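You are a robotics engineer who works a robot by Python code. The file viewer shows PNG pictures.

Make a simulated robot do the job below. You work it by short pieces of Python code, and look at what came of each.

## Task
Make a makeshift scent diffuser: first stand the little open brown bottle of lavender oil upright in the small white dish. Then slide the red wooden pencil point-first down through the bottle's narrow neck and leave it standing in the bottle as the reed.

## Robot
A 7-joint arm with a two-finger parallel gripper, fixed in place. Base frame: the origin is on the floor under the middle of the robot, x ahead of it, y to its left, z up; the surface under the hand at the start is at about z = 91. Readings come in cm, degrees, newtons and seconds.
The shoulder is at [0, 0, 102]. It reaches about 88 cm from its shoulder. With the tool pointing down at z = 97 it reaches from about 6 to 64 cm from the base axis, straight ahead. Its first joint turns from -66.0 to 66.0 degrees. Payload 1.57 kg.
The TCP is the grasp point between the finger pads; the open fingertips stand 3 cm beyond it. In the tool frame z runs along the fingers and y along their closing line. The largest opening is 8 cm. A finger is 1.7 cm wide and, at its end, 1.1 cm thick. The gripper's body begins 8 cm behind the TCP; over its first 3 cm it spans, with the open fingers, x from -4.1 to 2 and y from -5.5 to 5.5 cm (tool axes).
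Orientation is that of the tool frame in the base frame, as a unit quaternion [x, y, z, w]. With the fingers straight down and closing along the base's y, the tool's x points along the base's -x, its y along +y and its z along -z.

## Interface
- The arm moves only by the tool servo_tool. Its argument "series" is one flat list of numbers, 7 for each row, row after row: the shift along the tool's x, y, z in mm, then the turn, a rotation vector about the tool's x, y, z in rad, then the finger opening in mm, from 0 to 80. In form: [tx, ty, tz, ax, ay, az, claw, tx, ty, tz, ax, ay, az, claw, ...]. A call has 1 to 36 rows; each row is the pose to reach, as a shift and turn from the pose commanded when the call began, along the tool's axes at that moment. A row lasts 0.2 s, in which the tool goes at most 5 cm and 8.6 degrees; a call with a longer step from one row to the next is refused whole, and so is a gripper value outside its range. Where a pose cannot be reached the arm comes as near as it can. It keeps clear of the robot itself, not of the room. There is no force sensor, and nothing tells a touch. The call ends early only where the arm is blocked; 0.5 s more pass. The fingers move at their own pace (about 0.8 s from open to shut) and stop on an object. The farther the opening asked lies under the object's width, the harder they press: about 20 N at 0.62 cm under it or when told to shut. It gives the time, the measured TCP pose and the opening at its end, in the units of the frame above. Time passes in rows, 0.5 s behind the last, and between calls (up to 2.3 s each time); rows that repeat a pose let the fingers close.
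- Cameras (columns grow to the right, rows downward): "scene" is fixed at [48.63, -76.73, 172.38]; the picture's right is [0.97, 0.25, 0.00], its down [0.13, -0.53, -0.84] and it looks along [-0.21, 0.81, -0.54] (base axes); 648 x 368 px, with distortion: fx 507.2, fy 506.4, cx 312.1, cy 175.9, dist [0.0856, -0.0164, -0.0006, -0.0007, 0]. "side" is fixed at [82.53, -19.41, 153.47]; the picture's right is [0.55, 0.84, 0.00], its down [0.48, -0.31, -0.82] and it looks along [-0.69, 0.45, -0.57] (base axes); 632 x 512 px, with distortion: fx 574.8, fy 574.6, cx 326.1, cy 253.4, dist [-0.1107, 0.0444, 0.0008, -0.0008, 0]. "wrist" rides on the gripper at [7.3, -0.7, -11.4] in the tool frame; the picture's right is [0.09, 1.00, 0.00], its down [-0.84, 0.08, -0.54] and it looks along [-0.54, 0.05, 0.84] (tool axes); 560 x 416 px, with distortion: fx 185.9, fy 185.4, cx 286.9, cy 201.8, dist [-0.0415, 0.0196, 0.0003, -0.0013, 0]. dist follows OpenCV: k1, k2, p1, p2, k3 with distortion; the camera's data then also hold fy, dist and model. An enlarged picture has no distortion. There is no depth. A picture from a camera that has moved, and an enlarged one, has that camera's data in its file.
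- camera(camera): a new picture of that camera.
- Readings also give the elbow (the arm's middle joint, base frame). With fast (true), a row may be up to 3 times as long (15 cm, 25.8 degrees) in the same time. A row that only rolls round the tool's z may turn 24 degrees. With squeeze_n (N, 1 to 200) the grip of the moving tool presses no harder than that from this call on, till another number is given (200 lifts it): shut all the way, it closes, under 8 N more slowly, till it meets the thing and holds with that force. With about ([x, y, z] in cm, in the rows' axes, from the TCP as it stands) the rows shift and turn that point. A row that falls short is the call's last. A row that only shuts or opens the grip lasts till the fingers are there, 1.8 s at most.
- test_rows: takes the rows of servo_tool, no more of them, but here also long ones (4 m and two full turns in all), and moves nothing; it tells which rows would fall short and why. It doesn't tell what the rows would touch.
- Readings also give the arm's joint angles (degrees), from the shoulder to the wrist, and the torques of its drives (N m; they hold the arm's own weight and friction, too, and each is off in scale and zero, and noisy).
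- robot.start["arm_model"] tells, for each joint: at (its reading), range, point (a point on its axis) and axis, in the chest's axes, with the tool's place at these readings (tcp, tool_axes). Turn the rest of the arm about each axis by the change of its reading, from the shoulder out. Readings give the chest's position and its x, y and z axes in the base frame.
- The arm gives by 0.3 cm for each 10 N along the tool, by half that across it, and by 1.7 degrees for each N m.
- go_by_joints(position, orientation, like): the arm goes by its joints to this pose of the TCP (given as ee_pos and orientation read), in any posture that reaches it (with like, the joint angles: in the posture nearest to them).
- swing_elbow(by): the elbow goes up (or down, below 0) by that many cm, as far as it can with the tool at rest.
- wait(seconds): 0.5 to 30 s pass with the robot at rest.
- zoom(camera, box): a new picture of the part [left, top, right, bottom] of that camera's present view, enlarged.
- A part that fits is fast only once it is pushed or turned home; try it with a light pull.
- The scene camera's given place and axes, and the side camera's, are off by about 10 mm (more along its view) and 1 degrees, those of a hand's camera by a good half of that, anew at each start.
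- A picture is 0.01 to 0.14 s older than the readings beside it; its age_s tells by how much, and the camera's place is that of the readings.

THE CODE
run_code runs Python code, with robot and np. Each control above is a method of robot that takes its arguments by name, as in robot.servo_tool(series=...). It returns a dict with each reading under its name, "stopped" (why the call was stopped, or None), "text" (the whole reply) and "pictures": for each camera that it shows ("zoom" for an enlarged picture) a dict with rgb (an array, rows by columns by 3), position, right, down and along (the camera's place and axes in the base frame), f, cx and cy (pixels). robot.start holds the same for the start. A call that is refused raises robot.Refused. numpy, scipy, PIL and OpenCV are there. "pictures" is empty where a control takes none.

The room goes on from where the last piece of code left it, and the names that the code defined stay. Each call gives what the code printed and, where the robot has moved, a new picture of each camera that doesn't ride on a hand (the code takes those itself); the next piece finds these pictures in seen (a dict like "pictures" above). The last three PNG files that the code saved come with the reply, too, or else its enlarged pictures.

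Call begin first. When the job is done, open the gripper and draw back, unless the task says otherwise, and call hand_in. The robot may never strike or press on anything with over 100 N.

Request:
begin()

```text
The code runs in /workdir/runs/start0.
clock: 0.0
ee_pos: [24.08, 30.42, 120.07]
orientation: [0.0, 1.0, 0.0, 0.0]
grip_width: 8.01
joint angles: [-51.6, 10.5, 1.3, 74.8, 0.0, 93.3, 51.6]
joint torques: [-0.02, -5.51, -6.35, -5.49, 0.03, 0.04, 0.0]
elbow: [6.29, 7.91, 137.52]
chest position: [0.03, -0.02, 102.09]
chest axes: [[1.0, 0.0, 0.0], [0.0, 1.0, 0.0], [0.0, 0.0, 1.0]]
at 0 s; pictures: scene, side
```

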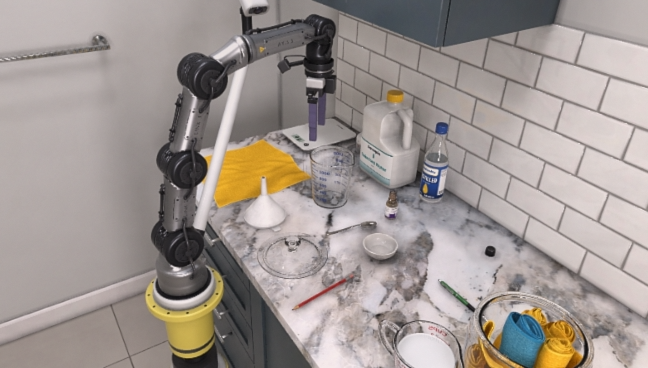

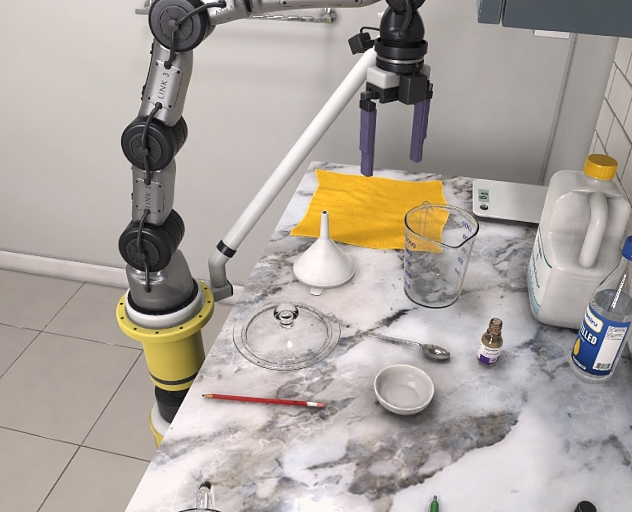

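```python
import numpy as np, cv2
from PIL import Image
print(robot.start.keys())
print(robot.start['arm_model'])
print(robot.start['text'])
for k,v in robot.start['pictures'].items():
    print(k,{a:b for a,b in v.items() if a!='rgb'})
def save(p,name,s=1):
    im=Image.fromarray(np.asarray(p['rgb'] if isinstance(p,dict) else p).astype(np.uint8))
    if s!=1: im=im.resize((int(im.width*s),int(im.height*s)),Image.BICUBIC)
    im.save(name)
r=robot.zoom(camera='side',box=[350,290,540,430]); z1=r['pictures']['zoom']; save(z1,'z1.png'); print({a:b for a,b in z1.items() if a!='rgb'})
r=robot.zoom(camera='side',box=[180,340,360,460]); z2=r['pictures']['zoom']; save(z2,'z2.png'); print({a:b for a,b in z2.items() if a!='rgb'})
r=robot.camera(camera='wrist'); w0=r['pictures']['wrist']; save(w0,'w0.png',2); print({a:b for a,b in w0.items() if a!='rgb'})
print(r['text'])
```

```text
dict_keys(['stopped', 'text', 'clock', 'ee_pos', 'orientation', 'grip_width', 'joint angles', 'joint torques', 'elbow', 'chest position', 'chest axes', 'pictures', 'arm_model'])
{'at': [-51.57, 10.53, 1.34, 74.81, 0.0, 93.33, 51.56], 'range': [[-64.0, 64.0], [-84.0, 118.0], [-26.0, 95.0], [2.0, 147.0], [-164.0, 164.0], [-115.0, 115.0], [-172.0, 172.0]], 'point': [[0.0, 0.0, -11.8], [0.0, 0.0, 0.0], [2.1, 2.65, 18.17], [6.21, 7.82, 35.66], [11.87, 14.96, 39.06], [24.12, 30.4, 40.21], [24.12, 30.4, 33.61]], 'axis': [[0.0, 0.0, -1.0], [-0.7833, 0.6216, 0.0], [-0.7833, 0.6216, 0.0], [-0.7833, 0.6216, 0.0], [0.6206, 0.782, 0.058], [-0.7833, 0.6216, 0.0], [0.0, -0.0001, -1.0]], 'slides': [False, False, False, False, False, False, False], 'tcp': [24.12, 30.4, 18.11], 'tool_axes': [[-1.0, 0.0, 0.0], [0.0, 1.0, -0.0001], [0.0, -0.0001, -1.0]]}
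clock: 0.0
ee_pos: [24.08, 30.42, 120.07]
orientation: [0.0, 1.0, 0.0, 0.0]
grip_width: 8.01
joint angles: [-51.6, 10.5, 1.3, 74.8, 0.0, 93.3, 51.6]
joint torques: [-0.02, -5.51, -6.35, -5.49, 0.03, 0.04, 0.0]
elbow: [6.29, 7.91, 137.52]
chest position: [0.03, -0.02, 102.09]
chest axes: [[1.0, 0.0, 0.0], [0.0, 1.0, 0.0], [0.0, 0.0, 1.0]]
scene {'position': array([ 48.63, -76.73, 172.38]), 'right': array([0.9693, 0.2457, 0.    ]), 'down': array([ 0.1336, -0.527 , -0.8393]), 'along': array([-0.2062,  0.8136, -0.5437]), 'f': 507.2, 'cx': 312.1, 'cy': 175.9, 'fy': 506.4, 'dist': array([ 0.0856, -0.0164, -0.0006, -0.0007,  0.    ]), 'model': 'radial', 'age_s': 0.065}
wrist {'position': array([ 17.01,  29.65, 131.59]), 'right': array([-0.0906,  0.9958, -0.0018]), 'down': array([0.8369, 0.0772, 0.5419]), 'along': array([ 0.5398,  0.0476, -0.8405]), 'f': 185.9, 'cx': 286.9, 'cy': 201.8, 'fy': 185.4, 'dist': array([-0.0415,  0.0196,  0.0003, -0.0013,  0.    ]), 'model': 'radial', 'age_s': 0.022}
side {'position': array([ 82.53, -19.41, 153.47]), 'right': array([0.546 , 0.8378, 0.    ]), 'down': array([ 0.4789, -0.3121, -0.8205]), 'along': array([-0.6874,  0.448 , -0.5717]), 'f': 574.8, 'cx': 326.1, 'cy': 253.4, 'fy': 574.6, 'dist': array([-0.1107,  0.0444,  0.0008, -0.0008,  0.    ]), 'model': 'radial', 'age_s': 0.084}
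{'position': array([ 82.53, -19.41, 153.47]), 'right': array([0.546 , 0.8378, 0.    ]), 'down': array([ 0.4789, -0.3121, -0.8205]), 'along': array([-0.6874,  0.448 , -0.5717]), 'f': 1858.3, 'cx': -77.3, 'cy': -96.4, 'age_s': 0.084}
{'position': array([ 82.53, -19.41, 153.47]), 'right': array([0.546 , 0.8378, 0.    ]), 'down': array([ 0.4789, -0.3121, -0.8205]), 'along': array([-0.6874,  0.448 , -0.5717]), 'f': 1981.1, 'cx': 513.2, 'cy': -257.6, 'age_s': 0.084}
{'position': array([ 17.01,  29.65, 131.59]), 'right': array([-0.0906,  0.9958, -0.0018]), 'down': array([0.8369, 0.0772, 0.5419]), 'along': array([ 0.5398,  0.0476, -0.8405]), 'f': 185.9, 'cx': 286.9, 'cy': 201.8, 'fy': 185.4, 'dist': array([-0.0415,  0.0196,  0.0003, -0.0013,  0.    ]), 'model': 'radial', 'age_s': 0.022}
taken
at 0 s; pictures: z1.png, z2.png, w0.png
```

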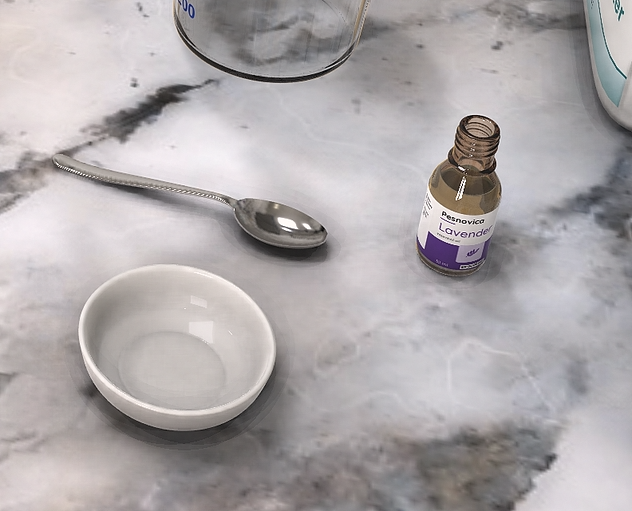

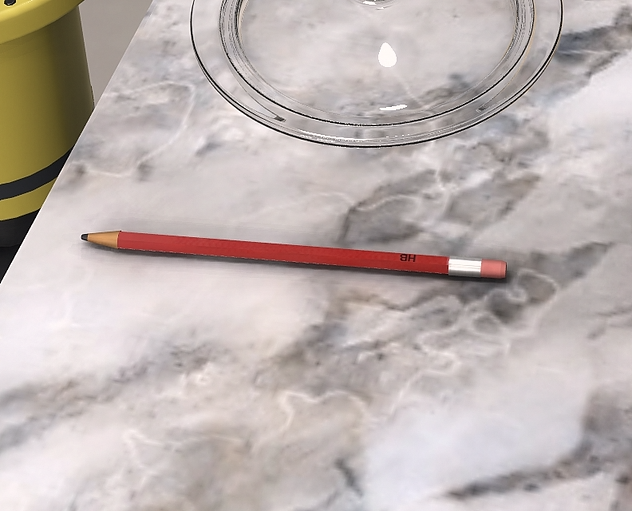

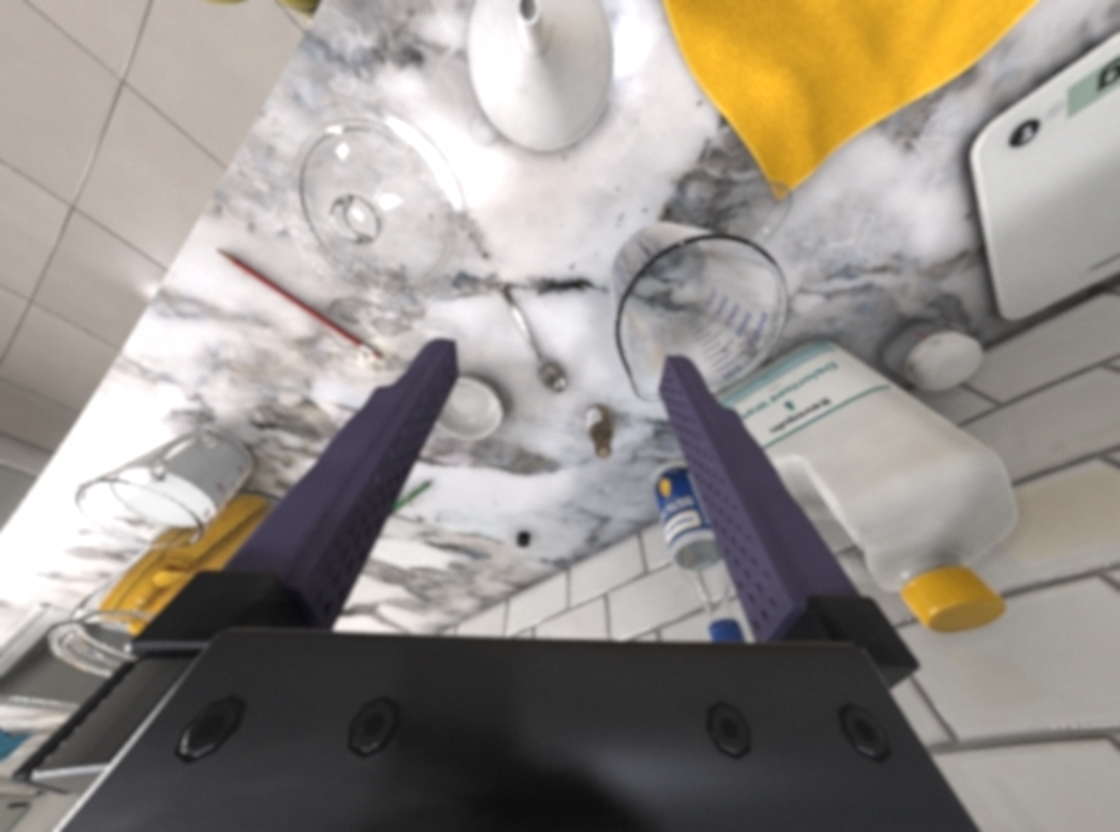

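```python
from scipy.spatial.transform import Rotation as Rot
def ray(p,u,v):
    f=p['f']; fy=p.get('fy',f)
    if p.get('dist') is not None:
        K=np.array([[f,0,p['cx']],[0,fy,p['cy']],[0,0,1.]])
        x,y=cv2.undistortPoints(np.array([[[u,v]]],float),K,np.array(p['dist'],float))[0,0]
    else:
        x=(u-p['cx'])/f; y=(v-p['cy'])/fy
    d=x*np.array(p['right'])+y*np.array(p['down'])+np.array(p['along'])
    return np.array(p['position'],float),d/np.linalg.norm(d)
def onz(p,u,v,z):
    o,d=ray(p,u,v); return o+d*(z-o[2])/d[2]
def proj(p,X):
    X=np.atleast_2d(np.array(X,float))-p['position']
    c=np.stack([X@p['right'],X@p['down'],X@p['along']],1)
    f=p['f']; fy=p.get('fy',f)
    K=np.array([[f,0,p['cx']],[0,fy,p['cy']],[0,0,1.]])
    d=np.array(p['dist'],float) if p.get('dist') is not None else np.zeros(5)
    return cv2.projectPoints(c,np.zeros(3),np.zeros(3),K,d)[0][:,0,:].squeeze()
def tri(rays):
    A=np.zeros((3,3));b=np.zeros(3)
    for o,d in rays:
        M=np.eye(3)-np.outer(d,d);A+=M;b+=M@o
    X=np.linalg.solve(A,b)
    return X,[float(np.linalg.norm(np.cross(X-o,d))) for o,d in rays]
np.set_printoptions(precision=2,suppress=True)
r=robot.zoom(camera='scene',box=[330,180,440,270]); z3=r['pictures']['zoom']; save(z3,'z3.png'); print({a:b for a,b in z3.items() if a!='rgb'},z3['rgb'].shape)
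r=robot.zoom(camera='scene',box=[270,250,390,320]); z4=r['pictures']['zoom']; save(z4,'z4.png'); print({a:b for a,b in z4.items() if a!='rgb'},z4['rgb'].shape)
print('tip',onz(z2,81,237,91.3),'eraser',onz(z2,506,270,91.3))
print('dish',onz(z1,177,340,94),'bottle base',onz(z1,452,255,91))
```

```text
{'position': array([ 48.63, -76.73, 172.38]), 'right': array([0.97, 0.25, 0.  ]), 'down': array([ 0.13, -0.53, -0.84]), 'along': array([-0.21,  0.81, -0.54]), 'f': 2100.1, 'cx': 23.4, 'cy': -17.3, 'age_s': 0.065} (372, 648, 3)
{'position': array([ 48.63, -76.73, 172.38]), 'right': array([0.97, 0.25, 0.  ]), 'down': array([ 0.13, -0.53, -0.84]), 'along': array([-0.21,  0.81, -0.54]), 'f': 2718.4, 'cx': 228.3, 'cy': -396.6, 'age_s': 0.065} (372, 648, 3)
tip [27.53 -4.41 91.3 ] eraser [38.33  9.06 91.3 ]
dish [43.61 18.66 94.  ] bottle base [44.6  34.53 91.  ]
at 0 s; pictures: z3.png, z4.png
```

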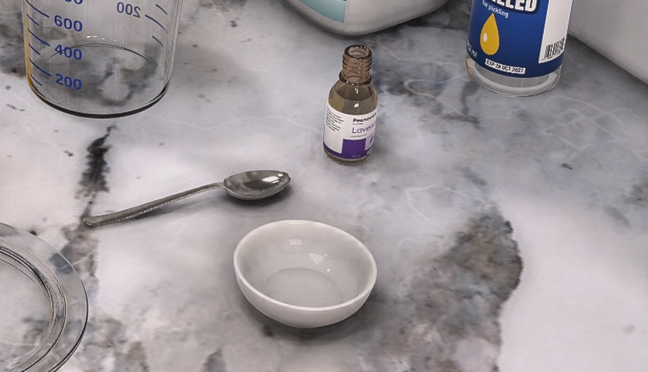

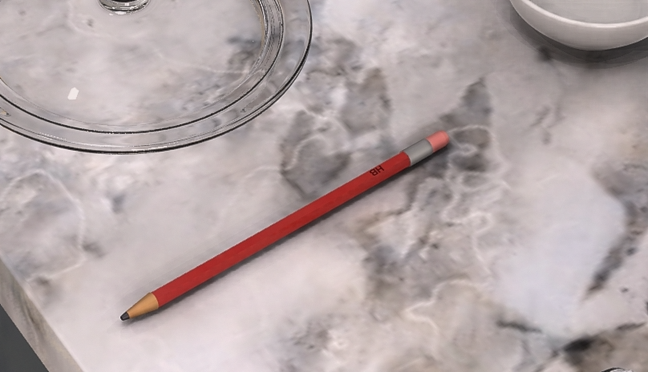

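```python
print('tip',tri([ray(z2,81,237),ray(z4,121,319)]), onz(z4,121,319,91.3), onz(w0,110,125,91.3))
print('eraser',tri([ray(z2,506,270),ray(z4,447,137)]), onz(z4,447,137,91.3), onz(w0,191,179,91.3))
print('mouth',tri([ray(z1,479,127),ray(z3,358,52)]),tri([ray(z1,479,127),ray(z3,358,52),ray(w0,301.5,225)]))
print('dish',tri([ray(z1,177,338),ray(z3,305,265)]),tri([ray(z1,177,338),ray(z3,305,265),ray(w0,234,204)]))
print('bottle base',onz(z3,349,150,91))
sc=robot.start['pictures']['scene'];sd=robot.start['pictures']['side']
print(proj(sc,[24.08,26.42-.5,117.07]),proj(sc,[24.08,34.42+.5,117.07]),proj(sd,[24.08,26.42-.5,117.07]),proj(sd,[24.08,34.42+.5,117.07]))
print(proj(w0,[24.08,26.42-.5,117.07])*2,proj(w0,[24.08,34.42+.5,117.07])*2)
```

```text
tip (array([25.67, -3.98, 88.97]), [0.17820437810021084, 0.17820437810020956]) [26.44 -6.2  91.3 ] [27.34 -6.2  91.3 ]
eraser (array([36.36, 10.28, 88.2 ]), [0.23514595646554387, 0.2351459564655515]) [36.96  6.81 91.3 ] [38.47  8.33 91.3 ]
mouth (array([41.92, 38.2 , 94.37]), [0.5442310553834709, 0.5442310553834984]) (array([43.52, 35.11, 97.51]), [0.5627871932097587, 1.7915785353716265, 1.2969514311373047])
dish (array([41.15, 21.05, 89.95]), [0.2902831325513361, 0.29028313255132665]) (array([42.6 , 18.76, 92.85]), [0.6848415679354332, 1.4711250405588772, 0.9597340954344301])
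bottle base [42.6  31.19 91.  ]
[318.19 129.1 ] [326.76 112.7 ] [368.81 166.97] [417.1  152.54]
[472.49 351.36] [679.17 368.56]
at 0 s; pictures: none, as the robot has not moved
```

```python
a=onz(sc,648,320,91);b=onz(sc,480,211,91);print('wall',a,b)
n=np.cross(b-a,[0,0,1]);n/=np.linalg.norm(n);print(n,n@a)
o,d=ray(sc,555,24);X=o+d*((a-o)@n)/(d@n);print('cab wall corner',X)
print('cab front',onz(sc,440,47,X[2]),onz(sc,312,0,X[2]),onz(sd,478,22,X[2]),onz(sd,630,35,X[2]))
print('edge',onz(sc,310,366,91),onz(sc,208,222,91),onz(sd,128,510,91),onz(sd,312,163,91))
for nm,ps,pd in [('beaker',(330,198),(433,287)),('funnel',(264,213),(324,268)),('lid',(293,256),(287,335)),('vinegar',(431,195),(592,365)),('jugcorner',(392,189),(560,325))]:
    print(nm,onz(sc,*ps,91),onz(sd,*pd,91))
for nm,ps,pd in [('beakertop',(332,157),(442,224)),('funneltop',(264,178),(325,212)),('lidknob',(293,241),(286,312)),('vinegarcap',(442,125),(634,243)),('jugcap',(395,93),(601,160))]:
    print(nm,tri([ray(sc,*ps),ray(sd,*pd)]))
r=robot.zoom(camera='side',box=[330,10,460,190]); z=r['pictures']['zoom']; save(z,'z1.png'); zs0=z
r=robot.zoom(camera='scene',box=[260,10,380,150]); z=r['pictures']['zoom']; save(z,'z2.png'); zc0=z
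r=robot.zoom(camera='wrist',box=[170,120,400,290]); z=r['pictures']['zoom']; save(z,'z3.png'); zw0=z
```

```text
wall [95.95 10.06 91.  ] [65.02 39.37 91.  ]
[ 0.69  0.73 -0.  ] 73.29910349280841
cab wall corner [ 70.03  34.62 141.73]
cab front [ 48.83  16.2  141.73] [ 18.34  42.74 141.73] [ 45.3   21.22 141.73] [ 54.98  30.13 141.73]
edge [ 33.36 -18.04  91.  ] [-2.86 17.23 91.  ] [ 39.06 -18.98  91.  ] [-27.15  47.93  91.  ]
beaker [25.33 35.35 91.  ] [26.37 39.67 91.  ]
funnel [ 9.87 24.37 91.  ] [11.13 26.66 91.  ]
lid [21.97 10.06 91.  ] [22.97 12.03 91.  ]
vinegar [52.18 43.68 91.  ] [54.3  47.22 91.  ]
jugcorner [41.39 43.98 91.  ] [45.57 50.49 91.  ]
beakertop (array([ 24.1 ,  42.03, 101.13]), [0.8311353110465037, 0.8311353110465187])
funneltop (array([  8.99,  28.06, 100.53]), [0.7783721701044917, 0.7783721701045027])
lidknob (array([21.07, 12.97, 93.5 ]), [0.3695880865144826, 0.3695880865144873])
vinegarcap (array([ 52.22,  51.08, 109.89]), [0.7290295669496438, 0.7290295669496132])
jugcap (array([ 38.25,  61.31, 113.81]), [1.1253781606683537, 1.1253781606683315])
at 0 s; pictures: z1.png, z2.png, z3.png
```

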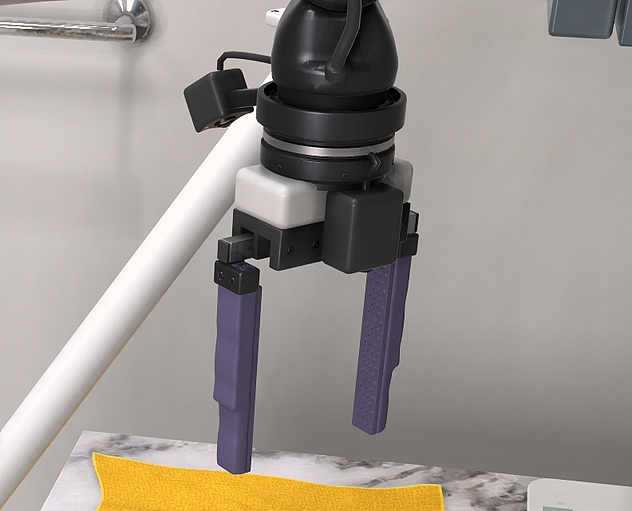

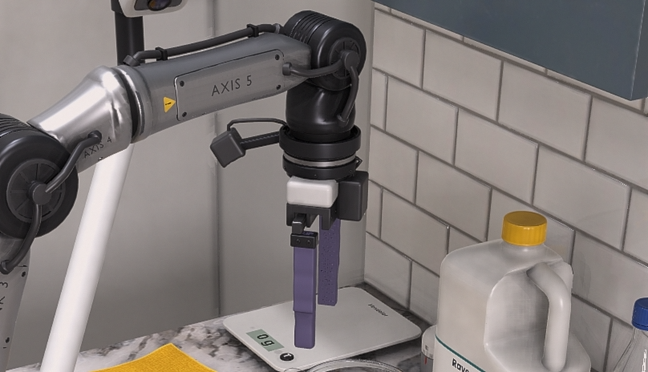

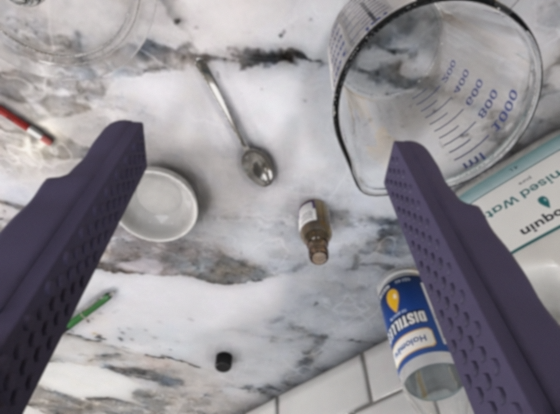

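```python
class S: pass
S.p=np.array(robot.start['ee_pos'],float); S.R=Rot.from_quat(robot.start['orientation']); S.g=80.; S.last=robot.start
def Rt(yaw,tilt=0,roll=0):
    # tool down, -x(tool) heading 'yaw' deg; tilt>0 swings the fingers toward that heading
    return Rot.from_euler('z',yaw,degrees=True)*Rot.from_euler('y',-tilt,degrees=True)*Rot.from_quat([0,1,0,0])*Rot.from_euler('z',roll,degrees=True)
def rows_for(p,R,g,v=2.0,w=6.0,p0=None,R0=None,ease=True):
    p0=S.p if p0 is None else p0; R0=S.R if R0 is None else R0
    dp=np.array(p,float)-p0; rv=(R0.inv()*R).as_rotvec()
    k=1.5 if ease else 1
    n=int(max(1,np.ceil(k*np.linalg.norm(dp)/v),np.ceil(k*np.degrees(np.linalg.norm(rv))/w)))
    out=[]
    for i in range(1,n+1):
        s=i/n
        if ease: s=s*s*(3-2*s)
        out.append((p0+dp*s,R0*Rot.from_rotvec(rv*s),g))
    return out
def ser(rows):
    o=[]
    for p,R,g in rows:
        o+=list(S.R.inv().apply(p-S.p)*10)+list((S.R.inv()*R).as_rotvec())+[g]
    return [float(x) for x in o]
def show(r):
    print('t',r['clock'],'pos',r['ee_pos'],'cmd',S.p,'rot err',np.degrees((Rot.from_quat(r['orientation'])*S.R.inv()).as_rotvec()),'grip',r['grip_width'],'q',r['joint angles'],'tau',r['joint torques'],'elbow',r['elbow'],'stopped',r['stopped'])
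def run(rows,quiet=False,**kw):
    while rows:
        ch,rows=rows[:36],rows[36:]
        r=robot.servo_tool(series=ser(ch),**kw); S.last=r
        if r['stopped']:
            print('STOPPED',r['text']); S.p=np.array(r['ee_pos'],float); S.R=Rot.from_quat(r['orientation']); S.g=ch[-1][2]
            raise RuntimeError('stopped')
        S.p,S.R,S.g=ch[-1]
    if not quiet: show(r)
    return r
def go(p,R=None,g=None,v=2.0,w=6.0,quiet=False,**kw):
    R=S.R if R is None else R; g=S.g if g is None else g
    return run(rows_for(p,R,g,v,w),quiet,**kw)
def test(p,R):
    r=robot.test_rows(series=ser([(np.array(p,float),R,S.g)])); print(r['text']); return r
def snap(cam,box=None):
    r=robot.camera(camera=cam) if box is None else robot.zoom(camera=cam,box=[int(round(b)) for b in box])
    p=dict(r['pictures'][cam if box is None else 'zoom']); p['cam']=cam
    p['tp']=np.array(S.last['ee_pos'],float); p['tR']=Rot.from_quat(S.last['orientation']); p['cp']=S.p.copy(); p['cR']=S.R
    return p
print(Rt(0).as_quat(),Rt(0,30).as_matrix())
test([30,16,114],Rt(20))
go([24,24,118],Rt(10))
go([30,16,112],Rt(25))
w1=snap('wrist'); save(w1,'w.png',2)
print({a:b for a,b in w1.items() if a!='rgb'})
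print(S.last['text'])
```

```text
[0. 1. 0. 0.] [[-0.87  0.    0.5 ]
 [ 0.    1.    0.  ]
 [-0.5   0.   -0.87]]
every row is in reach
t 1.6 pos [24.09, 23.94, 117.97] cmd [ 24.  24. 118.] rot err [-0.23 -0.02 -0.02] grip 8.01 q [-44.9, 0.8, 4.6, 87.2, -0.1, 87.5, 35.0] tau [-0.31, -4.17, -6.16, -5.92, -0.06, 0.13, 0.04] elbow [3.47, 3.23, 138.7] stopped None
t 3.8 pos [29.92, 16.04, 112.22] cmd [ 30.  16. 112.] rot err [ 0.2   0.16 -0.18] grip 8.01 q [-28.0, -1.4, 9.7, 95.5, 0.2, 76.2, 3.1] tau [0.14, -4.11, -6.25, -5.89, -0.09, 0.09, 0.03] elbow [4.43, 2.54, 138.22] stopped None
{'position': array([ 23.72,  12.26, 123.72]), 'right': array([-0.5 ,  0.86,  0.  ]), 'down': array([0.73, 0.42, 0.54]), 'along': array([ 0.47,  0.27, -0.84]), 'f': 185.9, 'cx': 286.9, 'cy': 201.8, 'fy': 185.4, 'dist': array([-0.04,  0.02,  0.  , -0.  ,  0.  ]), 'model': 'radial', 'age_s': 0.03, 'cam': 'wrist', 'tp': array([ 29.92,  16.04, 112.22]), 'tR': Rotation.from_matrix(array([[-0.91, -0.42, -0.  ],
                            [-0.42,  0.91,  0.  ],
                            [ 0.  ,  0.  , -1.  ]])), 'cp': array([ 30.,  16., 112.]), 'cR': Rotation.from_matrix(array([[-0.91, -0.42,  0.  ],
                            [-0.42,  0.91,  0.  ],
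                            [-0.  ,  0.  , -1.  ]]))}
clock: 3.8
ee_pos: [29.92, 16.04, 112.22]
orientation: [-0.215, 0.977, 0.002, -0.001]
grip_width: 8.01
joint angles: [-28.0, -1.4, 9.7, 95.5, 0.2, 76.2, 3.1]
joint torques: [0.14, -4.11, -6.25, -5.89, -0.09, 0.09, 0.03]
elbow: [4.43, 2.54, 138.22]
joints allow a turn about the tool's z of: [170.0, -170.0]
chest position: [0.03, -0.02, 102.09]
chest axes: [[1.0, 0.0, 0.0], [0.0, 1.0, 0.0], [0.0, 0.0, 1.0]]
at 4 s; pictures: scene, side, w.png
```

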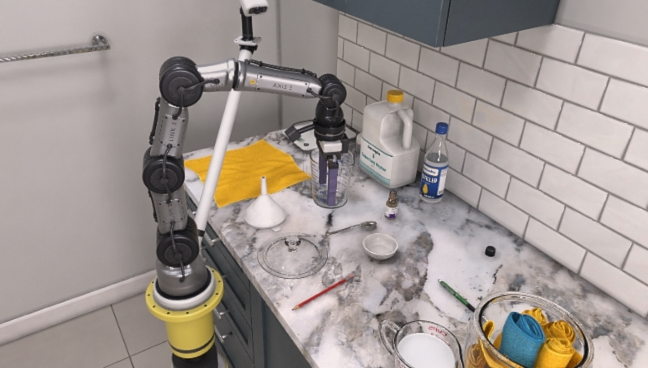

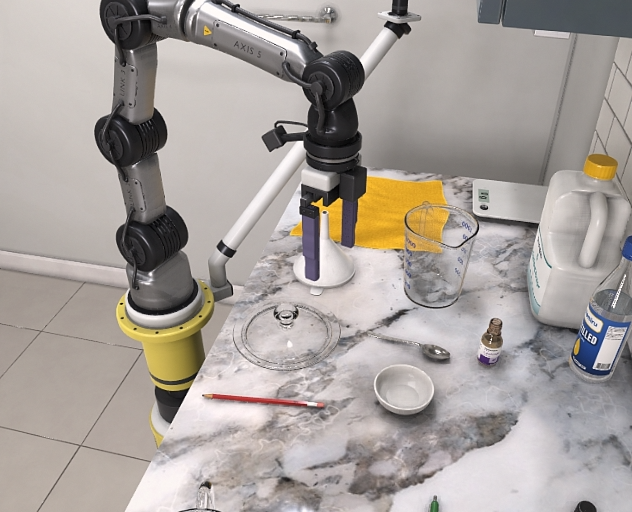

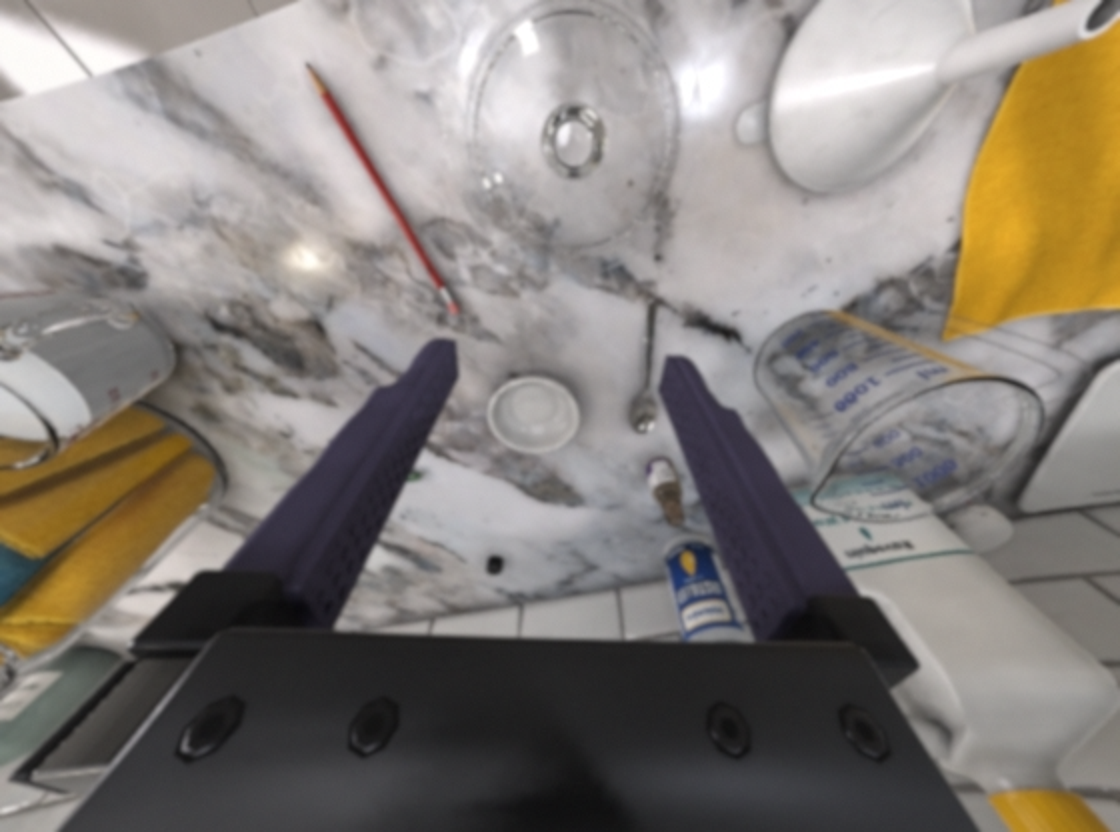

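```python
views=[]
def boxat(cam,X,h):
    p={'side':sd,'scene':sc}[cam]; u,v=proj(p,X); H,W=p['rgb'].shape[:2]
    hw=h*W/H; l=min(max(u-hw,0),W-2*hw); t=min(max(v-h,0),H-2*h)
    return [l,t,l+2*hw,t+2*h]
def collect():
    tip=S.p+S.R.apply([0,0,1.5])
    d={'w':snap('wrist'),'wz':snap('wrist',[140,30,420,238]),'side':snap('side',boxat('side',tip,50)),'scene':snap('scene',boxat('scene',tip,32))}
    views.append(d); return d
collect()
for p,R in [([36,8,104],Rt(50)),([36,2,103],Rt(-20)),([38,14,106],Rt(-55)),([42,16,104],Rt(20)),([42,24,105],Rt(65)),([38,14,106],Rt(110)),([34,12,105],Rt(20,-20)),([40,16,108],Rt(23,30))]:
    go(p,R,v=3,w=8); collect()
def mosaic(ims,nc,name,s=1):
    ims=[np.asarray(i['rgb'] if isinstance(i,dict) else i) for i in ims]
    h=max(i.shape[0] for i in ims); w=max(i.shape[1] for i in ims); nr=-(-len(ims)//nc)
    M=np.zeros((nr*h,nc*w,3),np.uint8)
    for k,i in enumerate(ims): M[(k//nc)*h:(k//nc)*h+i.shape[0],(k%nc)*w:(k%nc)*w+i.shape[1]]=i
    save(M,name,s)
mosaic([v['wz'] for v in views],3,'m1.png'); mosaic([v['side'] for v in views],3,'m2.png'); mosaic([v['scene'] for v in views],3,'m3.png')
```

```text
t 5.5 pos [36.04, 7.85, 104.16] cmd [ 36.   8. 104.] rot err [0.26 0.25 0.05] grip 8.01 q [-12.1, 3.4, 15.7, 98.2, 0.2, 62.8, -38.0] tau [-0.34, -5.37, -6.62, -5.25, -0.09, 0.01, 0.04] elbow [9.82, 2.03, 137.04] stopped None
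t 8.6 pos [35.86, 1.97, 102.94] cmd [ 36.   2. 103.] rot err [ 0.13  0.09 -0.15] grip 8.01 q [-3.0, 1.8, 17.4, 100.4, 0.2, 60.5, 23.1] tau [-0.03, -4.83, -6.58, -5.08, -0.02, 0.02, 0.01] elbow [9.64, 0.42, 136.93] stopped None
t 10.4 pos [38.06, 14.01, 106.19] cmd [ 38.  14. 106.] rot err [ 0.1  -0.05 -0.28] grip 8.01 q [-20.2, 8.9, 13.4, 89.3, 0.1, 68.4, 75.4] tau [0.13, -6.27, -6.82, -5.07, 0.17, -0.01, -0.07] elbow [11.82, 4.28, 136.12] stopped None
t 13.8 pos [42.05, 15.97, 104.04] cmd [ 42.  16. 104.] rot err [0.11 0.02 0.04] grip 8.01 q [-20.8, 16.5, 13.4, 82.1, 0.1, 68.0, 0.6] tau [0.06, -6.86, -7.59, -5.55, -0.01, 0.05, -0.08] elbow [15.88, 6.01, 134.2] stopped None
t 15.9 pos [42.09, 23.97, 105.02] cmd [ 42.  24. 105.] rot err [-0.03  0.25 -0.16] grip 8.01 q [-29.8, 22.9, 10.6, 73.3, 0.0, 73.2, -35.1] tau [-0.04, -7.79, -8.26, -5.65, -0.07, 0.09, 0.04] elbow [17.4, 9.69, 132.95] stopped None
t 18.1 pos [38.07, 13.82, 106.0] cmd [ 38.  14. 106.] rot err [0.2  0.28 0.2 ] grip 8.01 q [-20.0, 8.5, 14.5, 88.6, 0.2, 68.6, -90.2] tau [-0.03, -5.64, -7.42, -5.84, -0.01, 0.11, 0.04] elbow [11.91, 4.43, 136.05] stopped None
t 22.0 pos [34.07, 12.07, 104.92] cmd [ 34.  12. 105.] rot err [ 0.1  -0.22  0.22] grip 8.01 q [-19.5, 14.2, 14.2, 85.2, -0.2, 86.1, -0.6] tau [0.13, -6.63, -6.99, -4.69, 0.07, 0.27, -0.01] elbow [14.63, 5.3, 134.83] stopped None
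t 24.3 pos [39.94, 16.02, 108.1] cmd [ 40.  16. 108.] rot err [ 0.07 -0.02 -0.06] grip 8.01 q [-21.4, -7.8, 21.9, 102.3, 1.6, 33.7, -2.6] tau [0.25, -3.95, -6.79, -6.21, 0.11, -0.37, -0.05] elbow [4.23, 1.74, 137.88] stopped None
at 24 s; pictures: scene, side, m1.png, m2.png, m3.png
```

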